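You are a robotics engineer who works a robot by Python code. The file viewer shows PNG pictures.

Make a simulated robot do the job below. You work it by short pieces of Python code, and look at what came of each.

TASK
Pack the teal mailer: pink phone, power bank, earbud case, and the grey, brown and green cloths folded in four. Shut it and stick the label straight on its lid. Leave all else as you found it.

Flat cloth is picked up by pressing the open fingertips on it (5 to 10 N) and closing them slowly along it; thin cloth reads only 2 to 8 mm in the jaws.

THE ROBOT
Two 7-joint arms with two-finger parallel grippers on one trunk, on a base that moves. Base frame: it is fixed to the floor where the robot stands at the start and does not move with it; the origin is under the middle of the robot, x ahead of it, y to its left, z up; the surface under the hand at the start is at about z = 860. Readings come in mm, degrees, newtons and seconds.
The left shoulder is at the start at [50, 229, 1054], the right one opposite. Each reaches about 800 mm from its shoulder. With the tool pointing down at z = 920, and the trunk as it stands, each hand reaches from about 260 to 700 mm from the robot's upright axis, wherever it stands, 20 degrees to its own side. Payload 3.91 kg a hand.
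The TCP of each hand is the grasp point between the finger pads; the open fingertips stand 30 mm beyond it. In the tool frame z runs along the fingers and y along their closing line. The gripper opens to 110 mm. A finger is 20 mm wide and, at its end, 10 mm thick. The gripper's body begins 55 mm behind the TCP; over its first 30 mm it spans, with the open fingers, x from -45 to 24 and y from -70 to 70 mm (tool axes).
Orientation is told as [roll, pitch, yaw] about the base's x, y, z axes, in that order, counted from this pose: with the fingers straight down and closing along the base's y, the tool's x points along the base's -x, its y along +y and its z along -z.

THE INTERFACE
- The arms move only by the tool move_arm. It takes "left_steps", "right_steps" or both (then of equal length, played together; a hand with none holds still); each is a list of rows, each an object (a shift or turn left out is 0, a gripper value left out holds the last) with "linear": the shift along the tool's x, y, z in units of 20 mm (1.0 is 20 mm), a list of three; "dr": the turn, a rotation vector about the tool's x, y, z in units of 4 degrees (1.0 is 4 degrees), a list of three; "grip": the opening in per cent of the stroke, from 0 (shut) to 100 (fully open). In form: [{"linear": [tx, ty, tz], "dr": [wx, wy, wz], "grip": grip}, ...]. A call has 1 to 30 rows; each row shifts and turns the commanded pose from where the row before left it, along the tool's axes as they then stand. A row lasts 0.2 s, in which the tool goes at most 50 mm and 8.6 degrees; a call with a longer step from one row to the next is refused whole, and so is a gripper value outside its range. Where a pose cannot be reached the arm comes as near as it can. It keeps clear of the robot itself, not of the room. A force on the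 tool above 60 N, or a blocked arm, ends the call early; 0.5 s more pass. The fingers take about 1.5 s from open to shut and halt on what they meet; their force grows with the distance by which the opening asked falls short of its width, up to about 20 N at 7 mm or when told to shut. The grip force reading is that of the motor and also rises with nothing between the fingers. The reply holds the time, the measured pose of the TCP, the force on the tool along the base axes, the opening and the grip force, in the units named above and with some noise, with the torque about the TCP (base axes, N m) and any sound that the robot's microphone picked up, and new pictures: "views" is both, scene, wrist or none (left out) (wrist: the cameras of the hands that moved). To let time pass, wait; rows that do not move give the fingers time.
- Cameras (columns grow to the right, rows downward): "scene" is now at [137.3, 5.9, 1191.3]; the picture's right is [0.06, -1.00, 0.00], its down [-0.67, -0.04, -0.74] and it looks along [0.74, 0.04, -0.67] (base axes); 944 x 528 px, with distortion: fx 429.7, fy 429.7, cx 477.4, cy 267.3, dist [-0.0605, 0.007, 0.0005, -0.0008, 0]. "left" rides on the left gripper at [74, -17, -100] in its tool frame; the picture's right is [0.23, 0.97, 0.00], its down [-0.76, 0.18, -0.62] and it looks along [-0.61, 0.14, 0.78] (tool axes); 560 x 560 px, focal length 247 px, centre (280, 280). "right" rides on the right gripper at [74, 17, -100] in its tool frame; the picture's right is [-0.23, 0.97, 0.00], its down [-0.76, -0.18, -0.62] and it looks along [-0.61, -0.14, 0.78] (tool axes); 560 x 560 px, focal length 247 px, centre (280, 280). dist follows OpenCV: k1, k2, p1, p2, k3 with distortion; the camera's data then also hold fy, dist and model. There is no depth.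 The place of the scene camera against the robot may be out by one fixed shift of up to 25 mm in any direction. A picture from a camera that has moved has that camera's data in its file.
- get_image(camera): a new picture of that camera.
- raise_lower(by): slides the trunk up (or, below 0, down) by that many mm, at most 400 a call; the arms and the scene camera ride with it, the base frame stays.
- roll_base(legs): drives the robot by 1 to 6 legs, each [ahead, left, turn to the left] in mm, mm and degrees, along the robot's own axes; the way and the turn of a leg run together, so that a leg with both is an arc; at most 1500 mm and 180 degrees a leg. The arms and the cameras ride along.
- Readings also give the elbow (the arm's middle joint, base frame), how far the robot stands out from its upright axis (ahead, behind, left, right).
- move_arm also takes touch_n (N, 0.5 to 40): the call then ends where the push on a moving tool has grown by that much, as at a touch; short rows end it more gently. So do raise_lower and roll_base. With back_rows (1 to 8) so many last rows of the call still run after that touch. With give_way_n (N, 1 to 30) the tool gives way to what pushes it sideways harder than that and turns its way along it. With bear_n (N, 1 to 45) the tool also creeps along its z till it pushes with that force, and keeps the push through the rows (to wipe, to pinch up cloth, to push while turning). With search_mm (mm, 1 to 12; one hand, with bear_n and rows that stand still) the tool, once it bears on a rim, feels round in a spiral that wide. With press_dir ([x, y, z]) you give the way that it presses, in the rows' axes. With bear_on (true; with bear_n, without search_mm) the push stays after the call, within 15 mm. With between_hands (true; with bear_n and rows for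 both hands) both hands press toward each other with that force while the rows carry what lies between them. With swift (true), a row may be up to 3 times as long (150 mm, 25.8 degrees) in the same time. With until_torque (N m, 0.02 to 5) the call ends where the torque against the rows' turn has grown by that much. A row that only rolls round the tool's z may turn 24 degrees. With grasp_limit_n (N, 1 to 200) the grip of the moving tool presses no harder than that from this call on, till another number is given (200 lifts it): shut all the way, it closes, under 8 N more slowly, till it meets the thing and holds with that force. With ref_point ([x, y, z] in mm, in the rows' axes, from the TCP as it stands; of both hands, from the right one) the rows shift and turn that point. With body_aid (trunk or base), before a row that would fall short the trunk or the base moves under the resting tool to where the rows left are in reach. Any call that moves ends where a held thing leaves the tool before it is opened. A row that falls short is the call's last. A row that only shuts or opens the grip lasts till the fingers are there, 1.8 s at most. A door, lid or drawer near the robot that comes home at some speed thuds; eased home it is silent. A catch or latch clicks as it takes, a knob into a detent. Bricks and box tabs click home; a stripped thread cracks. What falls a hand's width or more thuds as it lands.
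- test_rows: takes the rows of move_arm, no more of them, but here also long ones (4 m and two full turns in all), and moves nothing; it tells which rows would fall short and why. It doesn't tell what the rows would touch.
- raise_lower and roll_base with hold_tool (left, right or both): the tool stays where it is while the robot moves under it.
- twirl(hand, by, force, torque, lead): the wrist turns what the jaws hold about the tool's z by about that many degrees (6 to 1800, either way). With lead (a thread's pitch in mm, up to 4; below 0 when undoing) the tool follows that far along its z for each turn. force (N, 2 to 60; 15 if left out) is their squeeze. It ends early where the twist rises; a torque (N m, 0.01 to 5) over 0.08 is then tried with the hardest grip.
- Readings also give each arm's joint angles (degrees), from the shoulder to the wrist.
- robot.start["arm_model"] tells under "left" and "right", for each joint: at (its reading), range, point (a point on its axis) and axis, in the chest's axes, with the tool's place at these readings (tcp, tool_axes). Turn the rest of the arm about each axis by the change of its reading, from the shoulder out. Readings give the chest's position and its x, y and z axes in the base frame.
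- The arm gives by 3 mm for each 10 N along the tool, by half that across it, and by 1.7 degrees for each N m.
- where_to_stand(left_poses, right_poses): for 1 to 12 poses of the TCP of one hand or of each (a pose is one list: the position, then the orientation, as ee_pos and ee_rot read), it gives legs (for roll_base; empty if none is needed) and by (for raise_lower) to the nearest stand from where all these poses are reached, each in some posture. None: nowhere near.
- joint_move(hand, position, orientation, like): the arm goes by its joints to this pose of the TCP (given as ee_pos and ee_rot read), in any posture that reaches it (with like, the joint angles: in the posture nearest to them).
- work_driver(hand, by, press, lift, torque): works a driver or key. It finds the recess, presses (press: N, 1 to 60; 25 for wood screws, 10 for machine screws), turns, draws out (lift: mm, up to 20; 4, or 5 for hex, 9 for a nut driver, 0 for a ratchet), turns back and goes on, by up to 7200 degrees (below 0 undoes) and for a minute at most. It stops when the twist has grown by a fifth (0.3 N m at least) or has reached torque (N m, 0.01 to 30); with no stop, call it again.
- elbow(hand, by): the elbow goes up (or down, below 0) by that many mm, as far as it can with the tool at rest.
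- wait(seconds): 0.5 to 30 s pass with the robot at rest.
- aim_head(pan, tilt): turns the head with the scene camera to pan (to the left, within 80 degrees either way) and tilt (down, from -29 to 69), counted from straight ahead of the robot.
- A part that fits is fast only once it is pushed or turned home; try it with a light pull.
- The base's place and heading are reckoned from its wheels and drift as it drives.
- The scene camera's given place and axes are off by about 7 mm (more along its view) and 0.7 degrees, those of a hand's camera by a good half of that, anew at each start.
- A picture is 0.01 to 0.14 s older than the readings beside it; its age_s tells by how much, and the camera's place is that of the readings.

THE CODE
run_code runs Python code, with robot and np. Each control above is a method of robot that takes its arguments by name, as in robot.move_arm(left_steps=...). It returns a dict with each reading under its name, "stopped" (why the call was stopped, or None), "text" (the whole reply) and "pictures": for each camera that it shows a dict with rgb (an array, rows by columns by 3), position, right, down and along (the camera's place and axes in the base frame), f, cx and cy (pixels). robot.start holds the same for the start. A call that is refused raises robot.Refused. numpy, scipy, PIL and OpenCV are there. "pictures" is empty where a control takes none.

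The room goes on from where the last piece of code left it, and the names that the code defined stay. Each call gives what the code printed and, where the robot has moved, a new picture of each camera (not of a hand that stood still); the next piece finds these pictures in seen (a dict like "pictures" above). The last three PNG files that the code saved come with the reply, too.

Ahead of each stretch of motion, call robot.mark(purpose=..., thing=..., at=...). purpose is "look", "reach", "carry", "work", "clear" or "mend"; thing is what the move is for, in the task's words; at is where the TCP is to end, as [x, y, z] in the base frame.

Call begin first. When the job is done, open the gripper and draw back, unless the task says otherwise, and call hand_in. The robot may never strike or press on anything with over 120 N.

Request:
begin()

```text
The code runs in /workdir/runs/start0.
time: 0.0
left_ee_pos: [370.3, 189.1, 1018.2]
left_ee_rot: [-0.4, 0.0, -0.5]
left_force: [0.0, 0.0, 0.0]
left_torque: [0.0, 0.0, 0.0]
left_opening: 110.0
left_gripper_force: 0.1
left_joint angles: [119.5, 50.3, -94.6, 115.9, -64.9, 97.7, -113.8]
left_elbow: [236.0, 454.9, 1157.9]
right_ee_pos: [366.4, -198.4, 1039.7]
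right_ee_rot: [0.0, 0.1, 0.1]
right_force: [0.0, 0.0, 0.0]
right_torque: [0.0, 0.0, 0.0]
right_opening: 110.0
right_gripper_force: 0.0
right_joint angles: [129.1, 50.5, -102.1, 114.6, -60.0, 96.7, -116.8]
right_elbow: [218.0, -456.0, 1185.1]
trunk travel left (down, up): [-274.0, 229.0]
robot x, y, heading: [0.3, -0.5, 0.1]
stands out: [420.0, 300.0, 520.0, 520.0]
chest position: [0.0, -0.2, 1054.2]
chest axes: [[1.0, 0.0, 0.0], [0.0, 1.0, 0.0], [0.0, 0.0, 1.0]]
head pan, tilt: [3.2, 42.1]
at 0 s; pictures: scene, right, left
```

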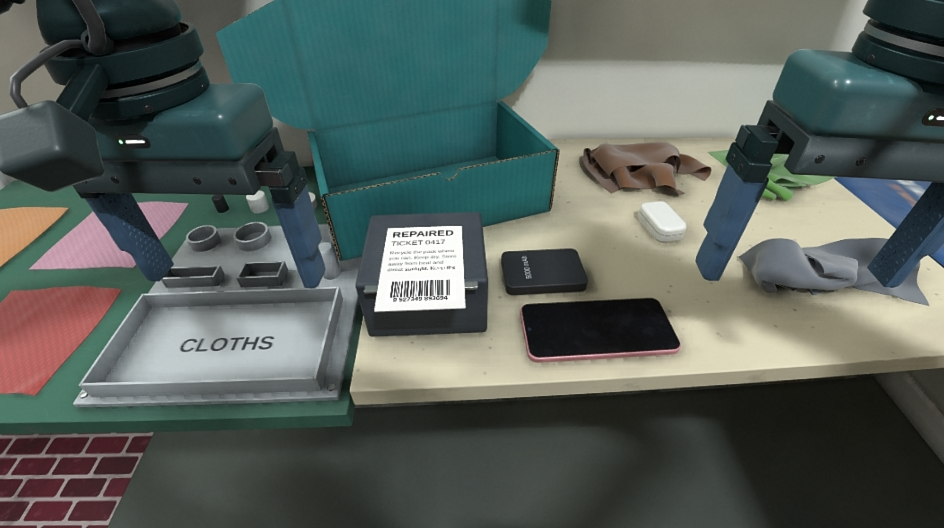

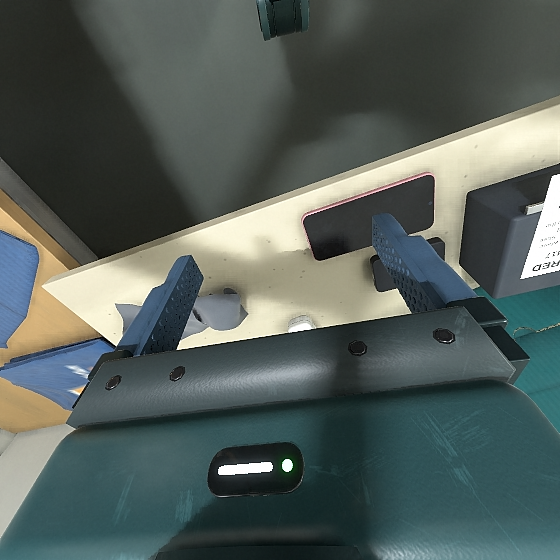

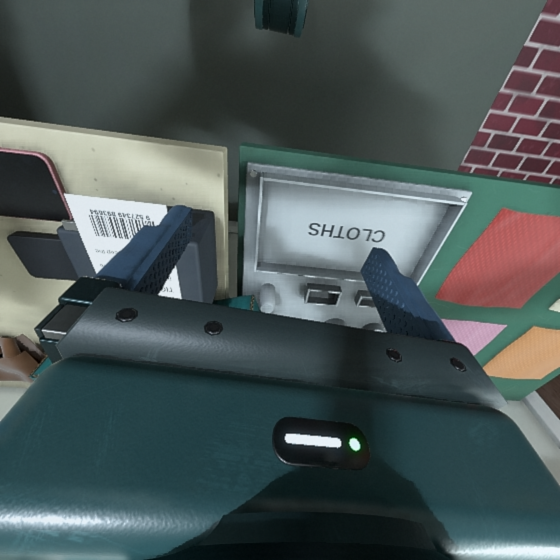

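```python
import numpy as np, cv2, json
from PIL import Image
s=robot.start
for k,v in s.items():
    if k not in('pictures','text'): print(k, v)
for c,p in s['pictures'].items():
    print(c,{k:(v if k!='rgb' else v.shape) for k,v in p.items()})
im=s['pictures']['scene']['rgb']
Image.fromarray(im).resize((1888,1056),Image.LANCZOS).save('s0.png')
print([m for m in dir(robot) if not m.startswith('_')])
```

```text
stopped None
time 0.0
left_ee_pos [370.3, 189.1, 1018.2]
left_ee_rot [-0.4, 0.0, -0.5]
left_force [0.0, 0.0, 0.0]
left_torque [0.0, 0.0, 0.0]
left_opening 110.0
left_gripper_force 0.1
left_joint angles [119.5, 50.3, -94.6, 115.9, -64.9, 97.7, -113.8]
left_elbow [236.0, 454.9, 1157.9]
right_ee_pos [366.4, -198.4, 1039.7]
right_ee_rot [0.0, 0.1, 0.1]
right_force [0.0, 0.0, 0.0]
right_torque [0.0, 0.0, 0.0]
right_opening 110.0
right_gripper_force 0.0
right_joint angles [129.1, 50.5, -102.1, 114.6, -60.0, 96.7, -116.8]
right_elbow [218.0, -456.0, 1185.1]
trunk travel left (down, up) [-274.0, 229.0]
robot x, y, heading [0.3, -0.5, 0.1]
stands out [420.0, 300.0, 520.0, 520.0]
chest position [0.0, -0.2, 1054.2]
chest axes [[1.0, 0.0, 0.0], [0.0, 1.0, 0.0], [0.0, 0.0, 1.0]]
head pan, tilt [3.2, 42.1]
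arm_model {'left': {'at': [119.5, 50.3, -94.55, 115.93, -64.87, 97.72, -113.8], 'range': [[-66.0, 170.0], [-23.0, 147.0], [-147.0, 147.0], [2.0, 144.0], [-164.0, 164.0], [-115.0, 115.0], [-172.0, 172.0]], 'point': [[50.0, 164.6, 0.0], [50.0, 229.0, 0.0], [101.7, 300.6, 29.3], [236.5, 454.8, 103.7], [290.3, 375.8, 125.5], [370.4, 190.3, 154.1], [370.3, 190.0, 99.1]], 'axis': [[0.0, -1.0, 0.0], [-0.4925, 0.0, 0.8703], [-0.5559, -0.7694, -0.3146], [0.4378, 0.0507, -0.8977], [-0.3924, 0.9091, -0.14], [0.9183, 0.396, -0.003], [0.0005, 0.0064, 1.0]], 'slides': [False, False, False, False, False, False, False], 'tcp': [370.3, 189.1, -35.9], 'tool_axes': [[-1.0, 0.0083, 0.0004], [0.0083, 0.9999, -0.0064], [-0.0005, -0.0064, -1.0]]}, 'right': {'at': [129.1, 50.46, -102.12, 114.56, -60.02, 96.74, -116.83], 'range': [[-66.0, 170.0], [-23.0, 147.0], [-147.0, 147.0], [2.0, 144.0], [-164.0, 164.0], [-115.0, 115.0], [-172.0, 172.0]], 'point': [[50.0, -164.6, 0.0], [50.0, -229.0, 0.0], [96.0, -300.7, 37.3], [217.5, -455.6, 130.7], [275.4, -379.3, 151.9], [366.6, -198.5, 175.9], [366.6, -198.4, 120.9]], 'axis': [[0.0, -1.0, 0.0], [0.6307, 0.0, -0.7761], [0.4941, -0.7711, 0.4015], [-0.491, 0.1337, 0.8609], [0.4472, 0.8867, 0.1174], [-0.8929, 0.4502, 0.0013], [-0.0012, 0.0006, -1.0]], 'slides': [False, False, False, False, False, False, False], 'tcp': [366.4, -198.3, -14.1], 'tool_axes': [[-1.0, -0.0012, 0.0012], [-0.0012, 1.0, 0.0006], [-0.0012, 0.0006, -1.0]]}}
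scene {'position': array([ 137.3,    5.9, 1191.3]), 'right': array([ 0.055 , -0.9985,  0.    ]), 'down': array([-0.6694, -0.0369, -0.7419]), 'along': array([ 0.7408,  0.0408, -0.6705]), 'f': 429.7, 'cx': 477.4, 'cy': 267.3, 'fy': 429.7, 'dist': array([-0.0605,  0.007 ,  0.0005, -0.0008,  0.    ]), 'model': 'radial', 'age_s': 0.097, 'rgb': (528, 944, 3)}
right {'position': array([ 292.8, -181.9, 1140. ]), 'right': array([0.2259, 0.9742, 0.0011]), 'down': array([ 0.7618, -0.1773,  0.6231]), 'along': array([ 0.6072, -0.1398, -0.7822]), 'f': 247.2, 'cx': 280.0, 'cy': 280.0, 'age_s': 0.098, 'rgb': (560, 560, 3)}
left {'position': array([ 296.3,  172.4, 1118.4]), 'right': array([-0.2195,  0.9756, -0.0058]), 'down': array([0.7626, 0.1752, 0.6226]), 'along': array([ 0.6085,  0.1322, -0.7825]), 'f': 247.2, 'cx': 280.0, 'cy': 280.0, 'age_s': 0.084, 'rgb': (560, 560, 3)}
['Refused', 'start']
at 0 s; pictures: s0.png
```

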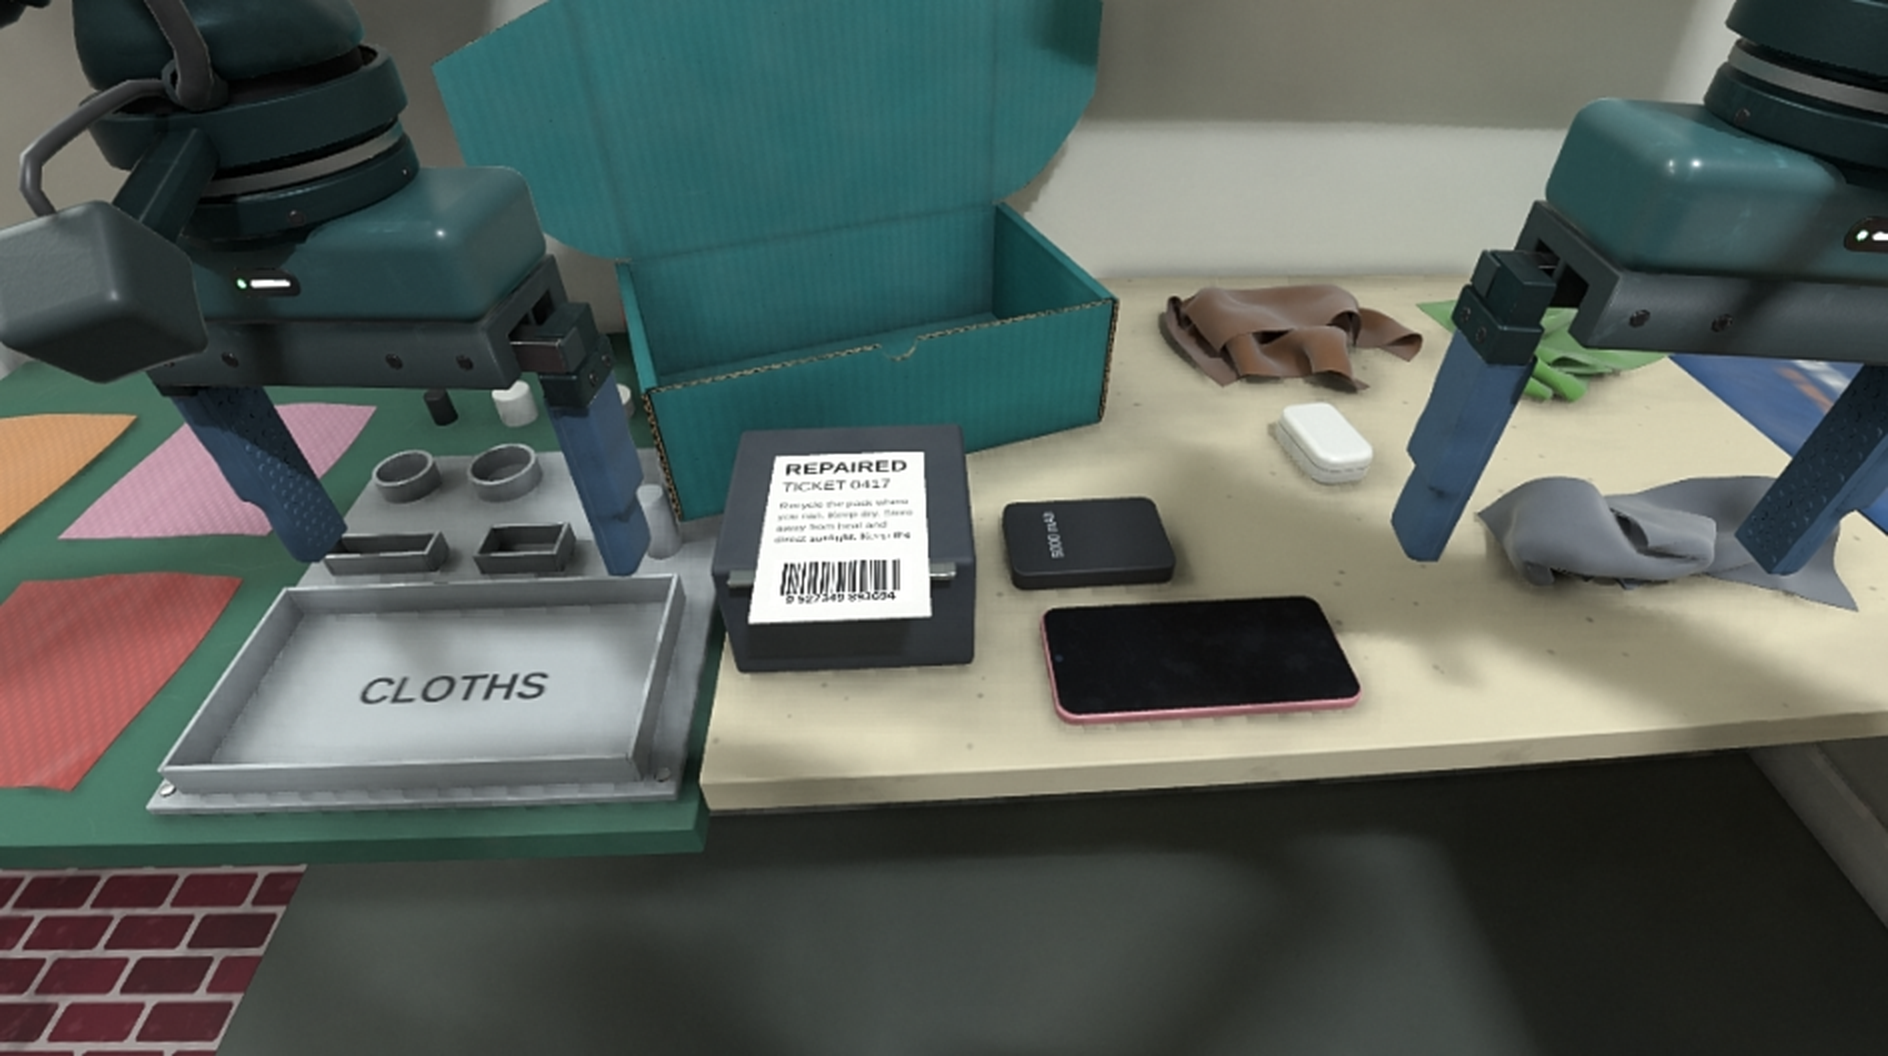

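```python
import numpy as np, cv2, time
from PIL import Image, ImageDraw
from scipy.spatial.transform import Rotation as Rot, Slerp
np.set_printoptions(precision=1,suppress=True)
def K_of(p): return np.array([[p['f'],0,p['cx']],[0,p.get('fy',p['f']),p['cy']],[0,0,1.]])
def D_of(p): return np.array(p['dist'],float) if 'dist' in p and p['dist'] is not None else np.zeros(5)
def Rc(p): return np.array([p['right'],p['down'],p['along']],float)
def ray(p,u,v):
    q=cv2.undistortPoints(np.array([[[u,v]]],float),K_of(p),D_of(p))[0,0]
    d=Rc(p).T@np.array([q[0],q[1],1.]); return np.array(p['position'],float),d/np.linalg.norm(d)
def onz(p,u,v,z=860):
    o,d=ray(p,u,v); return o+d*(z-o[2])/d[2]
def proj(p,P):
    P=np.atleast_2d(np.array(P,float)); c=(P-np.array(p['position']))@Rc(p).T
    x=c[:,0]/c[:,2]; y=c[:,1]/c[:,2]; k=D_of(p); r2=x*x+y*y
    f=1+k[0]*r2+k[1]*r2*r2+k[4]*r2**3
    xd=x*f+2*k[2]*x*y+k[3]*(r2+2*x*x); yd=y*f+k[2]*(r2+2*y*y)+2*k[3]*x*y
    uv=np.stack([p['f']*xd+p['cx'],p.get('fy',p['f'])*yd+p['cy']],1)
    uv[c[:,2]<=0]=-1e4
    return uv
def tri(obs):
    A=np.zeros((3,3));b=np.zeros(3);rs=[]
    for p,u,v in obs:
        o,d=ray(p,u,v);M=np.eye(3)-np.outer(d,d);A+=M;b+=M@o;rs.append((o,M))
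    X=np.linalg.solve(A,b); return X,[round(float(np.linalg.norm(M@(X-o))),1) for o,M in rs]
def topdown(p,x0,x1,y0,y1,z=860,s=2,name=None,grid=50,gain=1):
    # image: up=+x, left=+y
    xs=x1-(np.arange(int((x1-x0)*s))+.5)/s; ys=y1-(np.arange(int((y1-y0)*s))+.5)/s
    X,Y=np.meshgrid(xs,ys,indexing='ij')
    uv=proj(p,np.stack([X.ravel(),Y.ravel(),np.full(X.size,z)],1)).astype(np.float32)
    out=cv2.remap(p['rgb'],uv[:,0].reshape(X.shape),uv[:,1].reshape(X.shape),cv2.INTER_CUBIC)
    out=np.clip(out*float(gain),0,255).astype(np.uint8)
    if grid:
        o2=out.copy()
        for x in range(int(np.ceil(x0/grid)*grid),int(x1)+1,grid):
            r=int((x1-x)*s); cv2.line(o2,(0,r),(out.shape[1],r),(255,0,0),1)
        for y in range(int(np.ceil(y0/grid)*grid),int(y1)+1,grid):
            c=int((y1-y)*s); cv2.line(o2,(c,0),(c,out.shape[0]),(255,0,0),1)
        out=cv2.addWeighted(out,.7,o2,.3,0)
        for x in range(int(np.ceil(x0/grid)*grid),int(x1)+1,grid):
            cv2.putText(out,str(x),(2,int((x1-x)*s)-2),0,.45,(255,0,0),1,cv2.LINE_AA)
        for y in range(int(np.ceil(y0/grid)*grid),int(y1)+1,grid):
            cv2.putText(out,str(y),(int((y1-y)*s)+2,12),0,.45,(255,0,0),1,cv2.LINE_AA)
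    if name: Image.fromarray(out).save(name)
    return out
def crop(p,u0,v0,u1,v1,s=4,name='c.png',gain=1,step=20,pts=None):
    rgb=p['rgb'] if isinstance(p,dict) else p
    im=cv2.resize(rgb[v0:v1,u0:u1],None,fx=s,fy=s,interpolation=cv2.INTER_CUBIC)
    im=np.clip(im*float(gain),0,255).astype(np.uint8)
    for u in range((u0//step+1)*step,u1,step):
        c=int((u-u0+.5)*s); cv2.line(im,(c,0),(c,8),(255,0,0),1); cv2.putText(im,str(u),(c-12,20),0,.4,(255,0,0),1,cv2.LINE_AA)
    for v in range((v0//step+1)*step,v1,step):
        r=int((v-v0+.5)*s); cv2.line(im,(0,r),(8,r),(255,0,0),1); cv2.putText(im,str(v),(10,r+4),0,.4,(255,0,0),1,cv2.LINE_AA)
    if pts is not None:
        for q in pts: cv2.circle(im,(int((q[0]-u0+.5)*s),int((q[1]-v0+.5)*s)),3,(255,0,255),1)
    if name: Image.fromarray(im).save(name)
    return im
S0=robot.start['pictures']['scene'];L0=robot.start['pictures']['left'];R0=robot.start['pictures']['right']
topdown(S0,250,800,-600,450,s=1.6,name='t0.png')
for n,(u,v) in dict(tl=(352,392),tr=(943,356),bl=(556,140),br=(790,138),r1=(838,180),r2=(943,268),boxfl=(341,260),boxfr=(550,211)).items(): print(n,onz(S0,u,v))
```

```text
tl [334.5 126.8 860. ]
tr [ 397.7 -444.8  860. ]
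bl [839.1 -91.8 860. ]
br [ 888.  -526.8  860. ]
r1 [ 740.4 -531.7  860. ]
r2 [ 534.3 -549.6  860. ]
boxfl [507.3 187.3 860. ]
boxfr [621.9 -65.6 860. ]
at 0 s; pictures: t0.png
```

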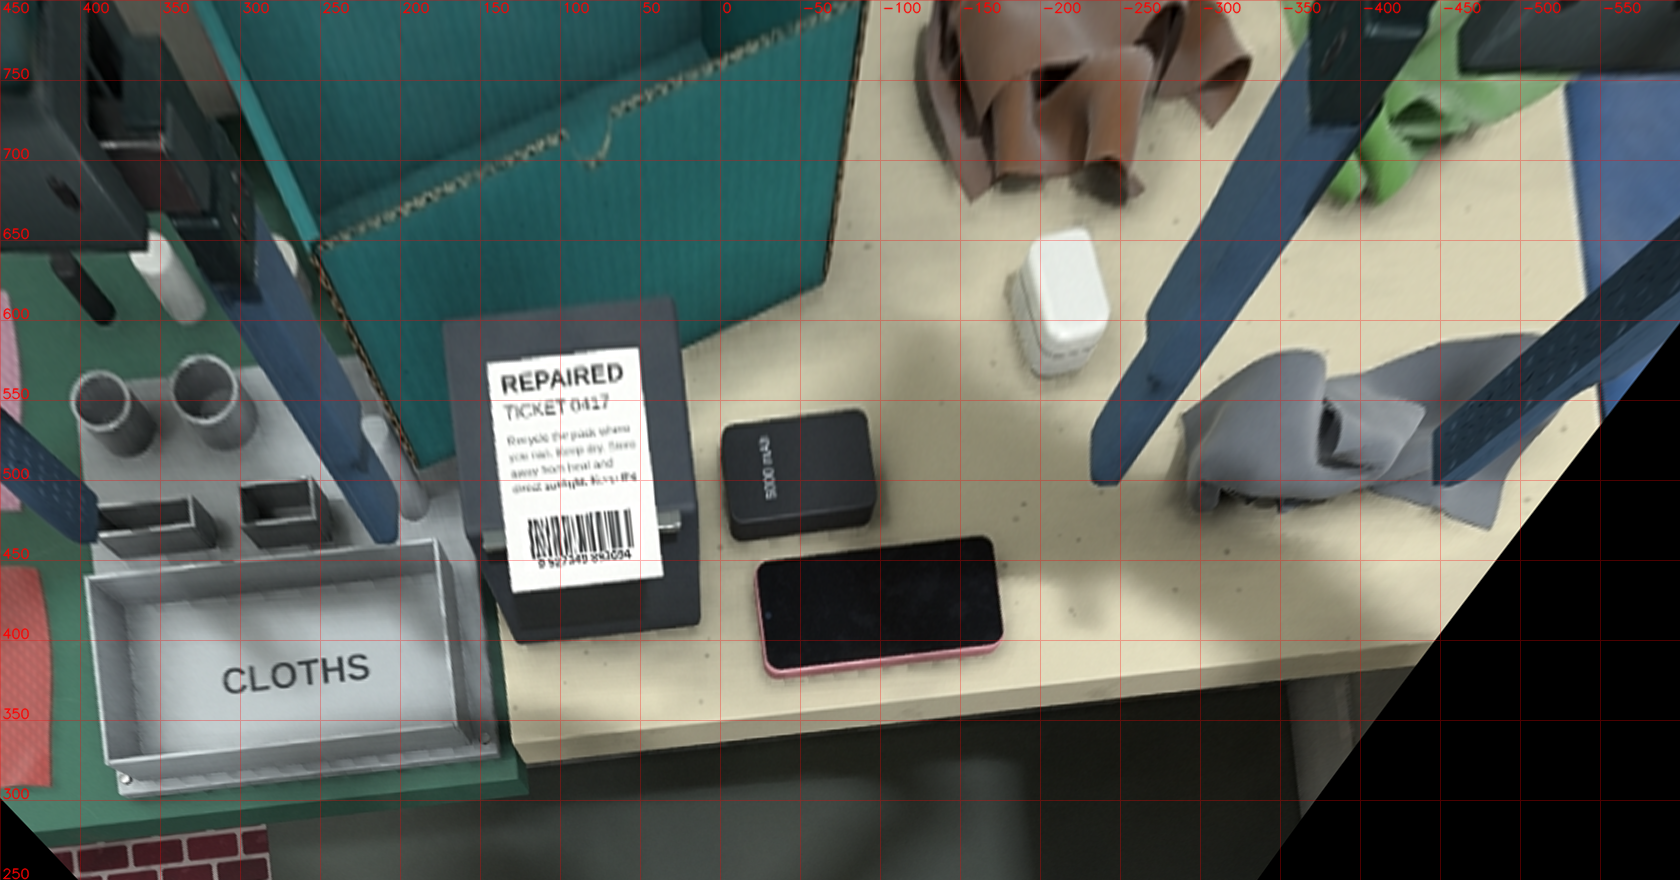

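```python
robot.mark(purpose="look",thing="teal mailer and cloths",at=[366,-198,1190])
r=robot.raise_lower(by=150)
print(r['text'])
r=robot.aim_head(pan=5,tilt=33)
S1=r['pictures']['scene']
Image.fromarray(S1['rgb']).resize((1888,1056),Image.LANCZOS).save('s1.png')
print({k:v for k,v in S1.items() if k!='rgb'})
```

```text
time: 2.5
left_ee_pos: [370.6, 189.3, 1167.6]
left_ee_rot: [-0.4, 0.1, -0.4]
left_force: [-0.2, 0.0, 0.0]
left_torque: [0.0, -0.03, -0.01]
left_opening: 110.0
left_gripper_force: 0.0
left_joint angles: [119.6, 50.3, -94.7, 115.8, -64.8, 97.7, -113.9]
left_elbow: [235.9, 455.0, 1306.9]
right_ee_pos: [366.8, -198.7, 1189.2]
right_ee_rot: [0.0, 0.1, 0.0]
right_force: [-0.2, -0.4, -0.2]
right_torque: [0.04, -0.04, 0.01]
right_opening: 110.0
right_gripper_force: 0.1
right_joint angles: [129.0, 50.5, -102.0, 114.5, -60.0, 96.8, -116.8]
right_elbow: [218.1, -455.9, 1334.1]
trunk travel left (down, up): [-424.0, 79.0]
robot x, y, heading: [0.3, -0.5, 0.1]
stands out: [420.0, 300.0, 520.0, 520.0]
chest position: [0.0, -0.1, 1203.0]
chest axes: [[1.0, 0.0, -0.0001], [0.0, 1.0, 0.0], [0.0001, 0.0, 1.0]]
head pan, tilt: [3.2, 42.1]
{'position': array([ 145.7,   10.3, 1358.2]), 'right': array([ 0.1, -1. ,  0. ]), 'down': array([-0.5, -0. , -0.8]), 'along': array([ 0.8,  0.1, -0.5]), 'f': 429.7, 'cx': 477.4, 'cy': 267.3, 'fy': 429.7, 'dist': array([-0.1,  0. ,  0. , -0. ,  0. ]), 'model': 'radial', 'age_s': 0.104}
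at 4 s; pictures: scene, right, left, s1.png
```

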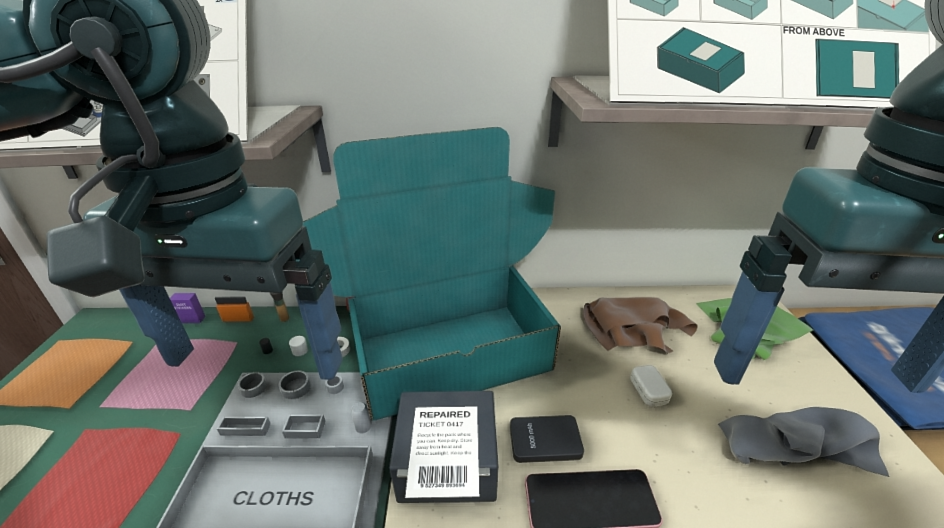

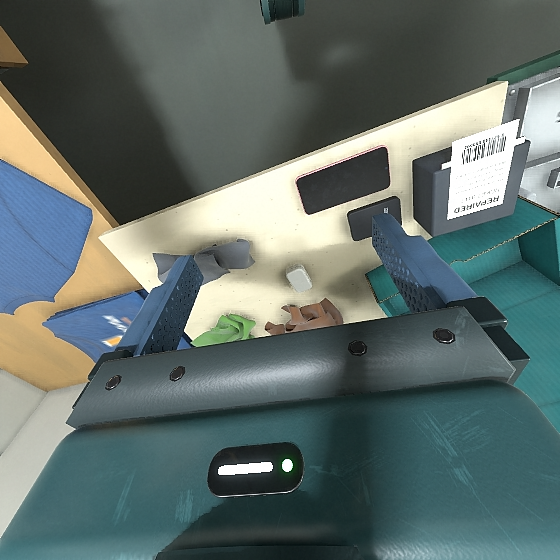

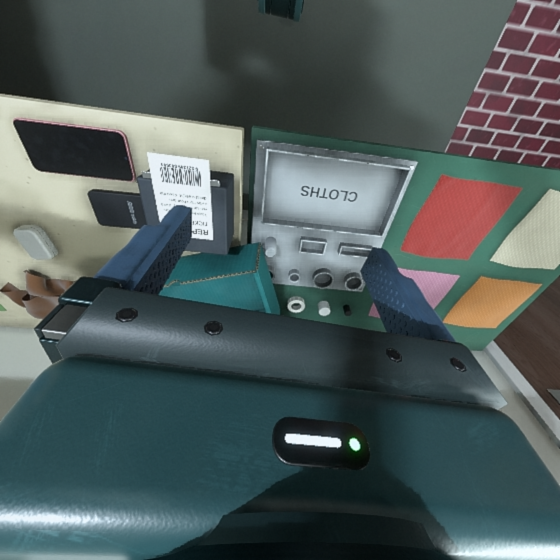

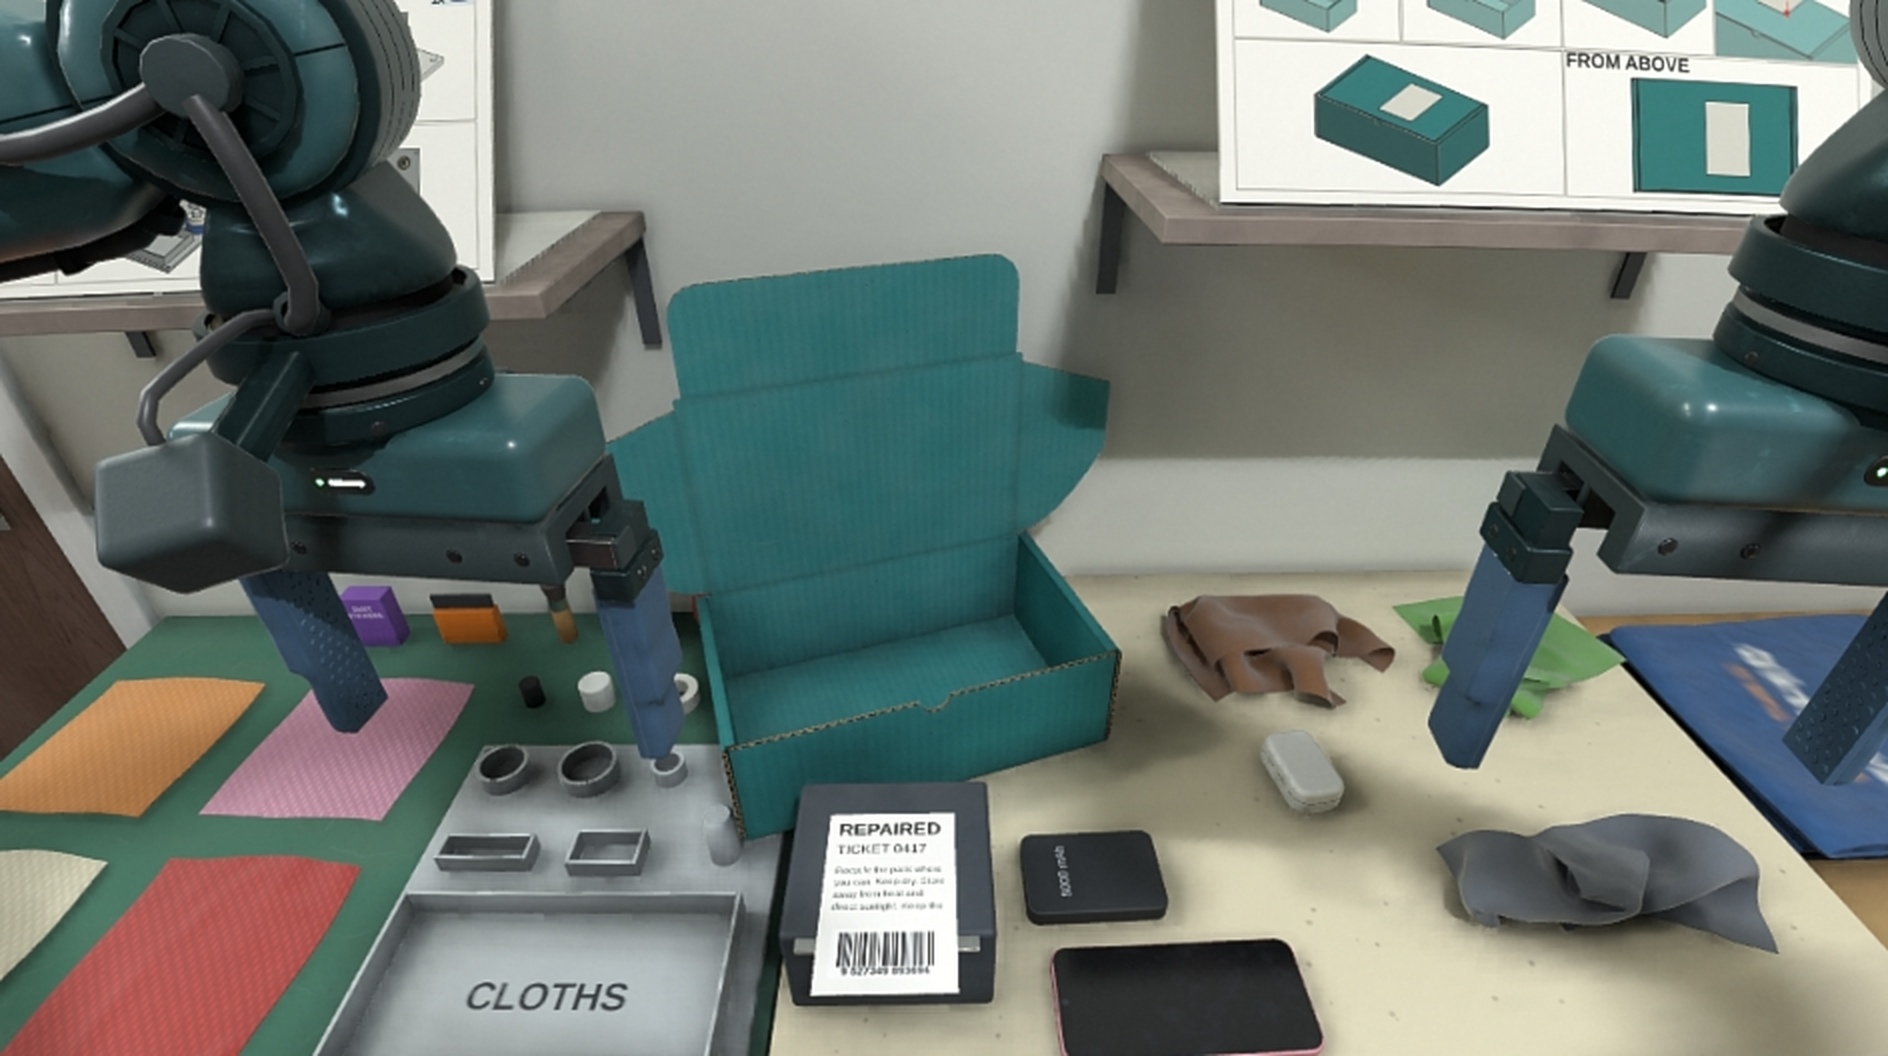

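```python
np.set_printoptions(precision=2,suppress=True)
L1=seen['left'];R1=seen['right']
robot.mark(purpose="look",thing="mailer's instruction sheet",at=[366,-198,1190])
r=robot.aim_head(pan=-14,tilt=3)
S2=r['pictures']['scene']
Image.fromarray(S2['rgb']).resize((1888,1056),Image.LANCZOS).save('s2.png')
```

```text
at 5 s; pictures: scene, s2.png
```

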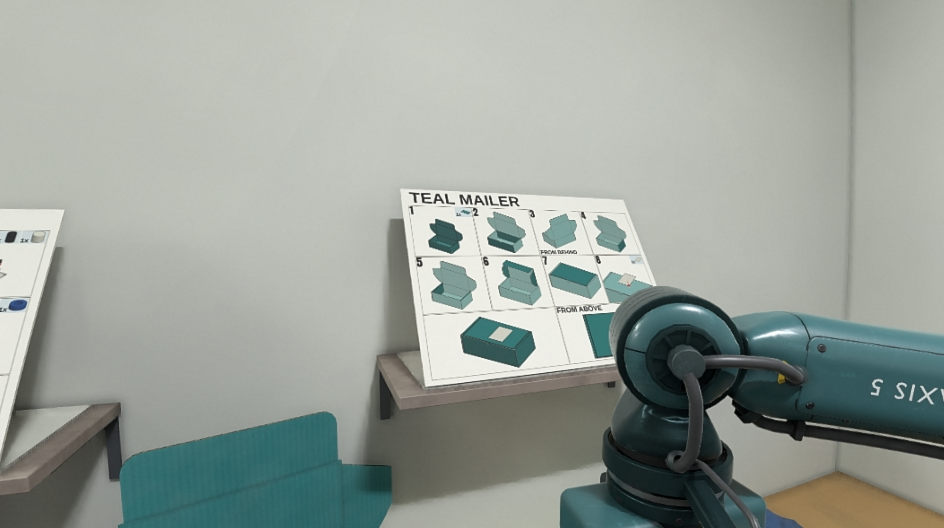

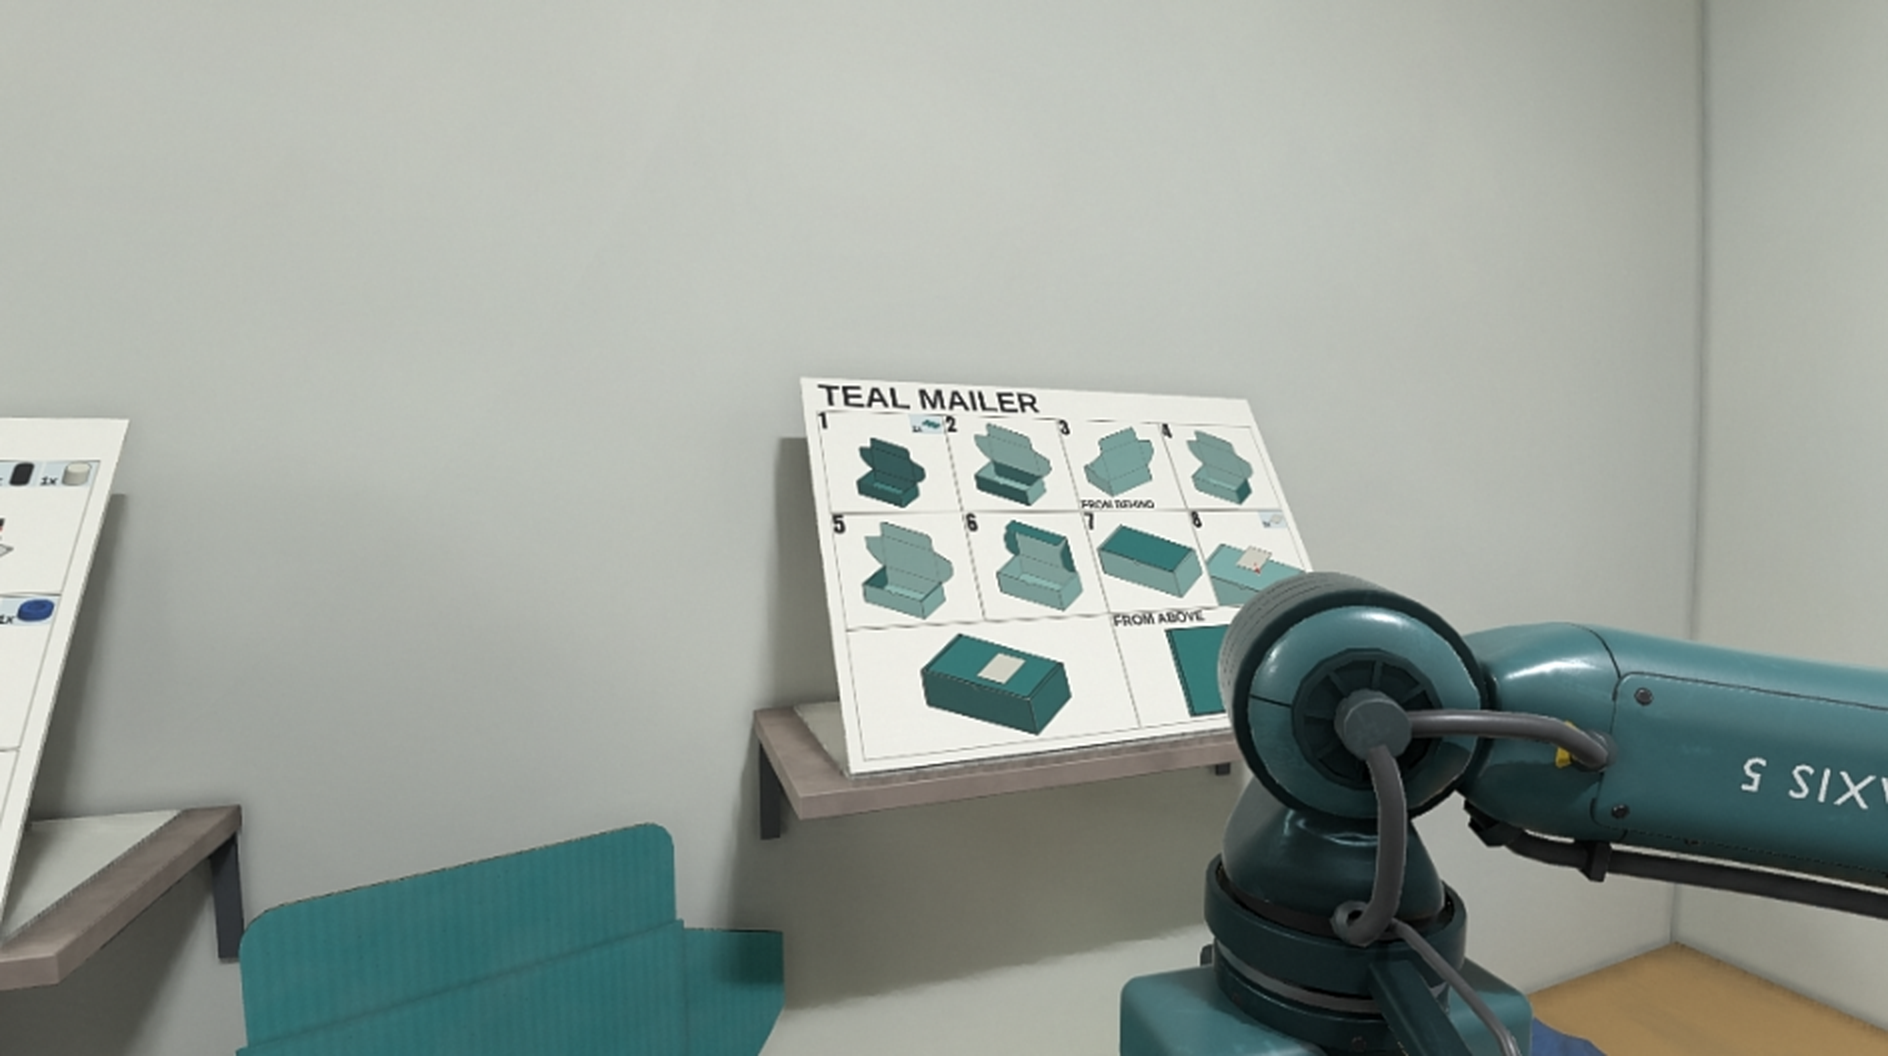

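```python
def avg(cam,n=6):
    ps=[robot.get_image(camera=cam)['pictures'][cam] for _ in range(n)]
    p=dict(ps[-1]); p['rgb']=np.mean([q['rgb'].astype(float) for q in ps],0).round().astype(np.uint8); return p
S2=avg('scene')
crop(S2,400,185,660,390,s=7,name='c.png',step=1000)
crop(S1,600,0,930,110,s=5,name='c2.png',step=1000)
```

```text
at 5 s; pictures: c.png, c2.png
```

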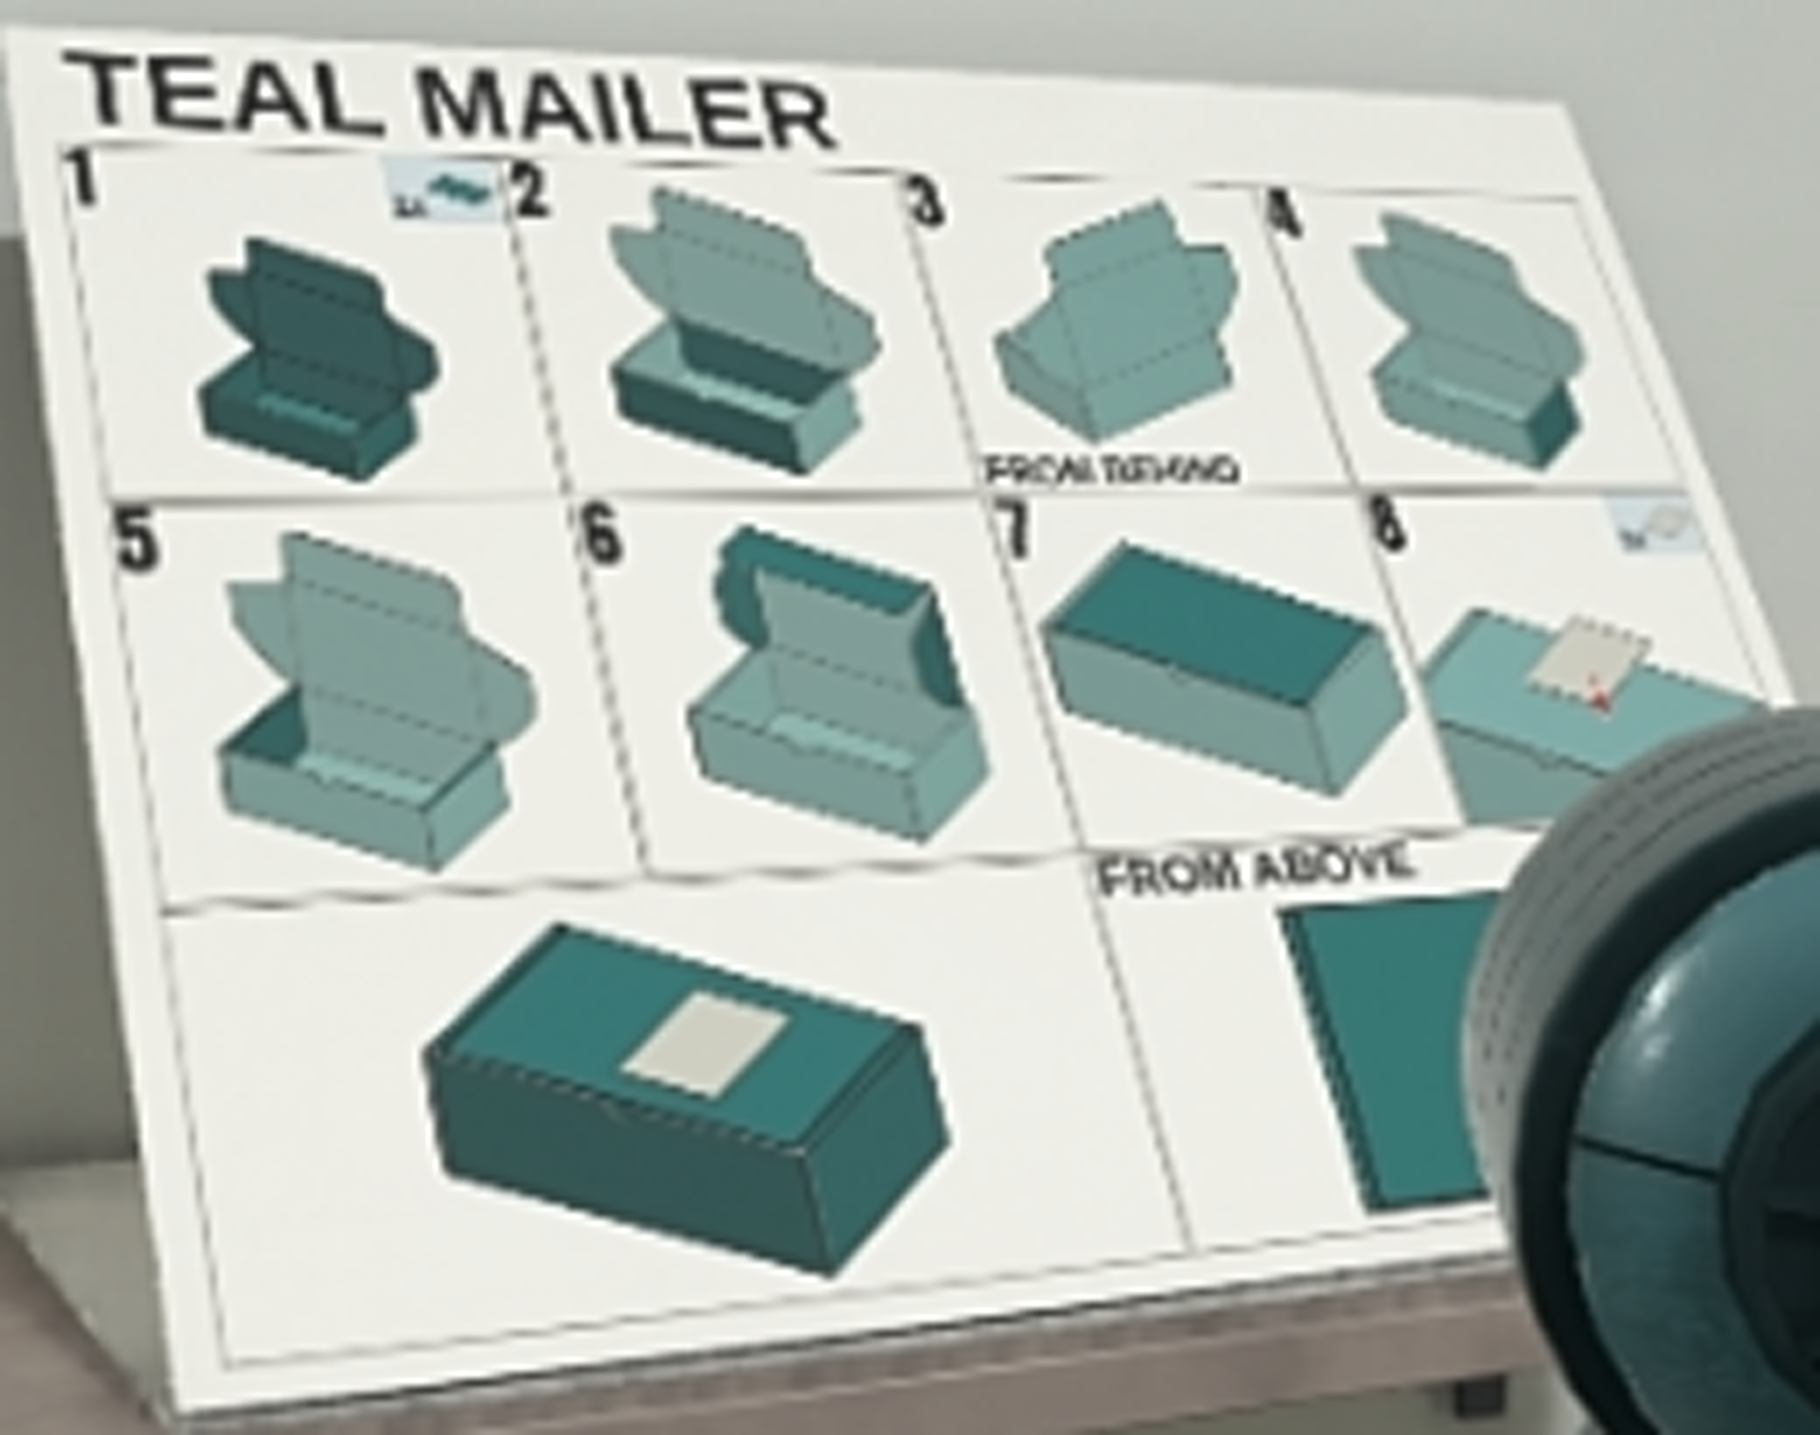

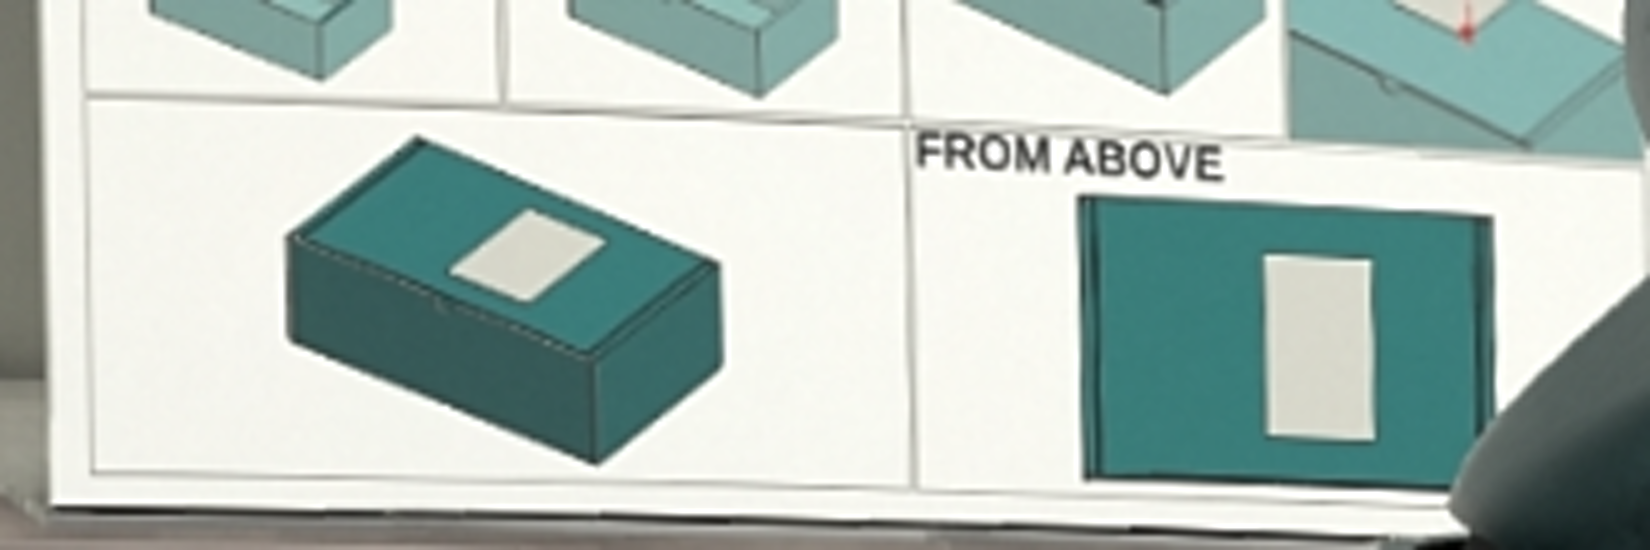

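```python
robot.mark(purpose="look",thing="phone, power bank, earbud case and mailer",at=[366,-198,1190])
r=robot.aim_head(pan=-3,tilt=48)
LAST=r
S3=avg('scene'); L1=avg('left'); R1=avg('right')
Image.fromarray(S3['rgb']).resize((1888,1056),Image.LANCZOS).save('s1.png')
crop(R1,80,60,560,380,s=4,name='c.png')
crop(L1,0,80,480,360,s=4,name='c2.png')
```

```text
at 6 s; pictures: scene, s1.png, c.png, c2.png
```

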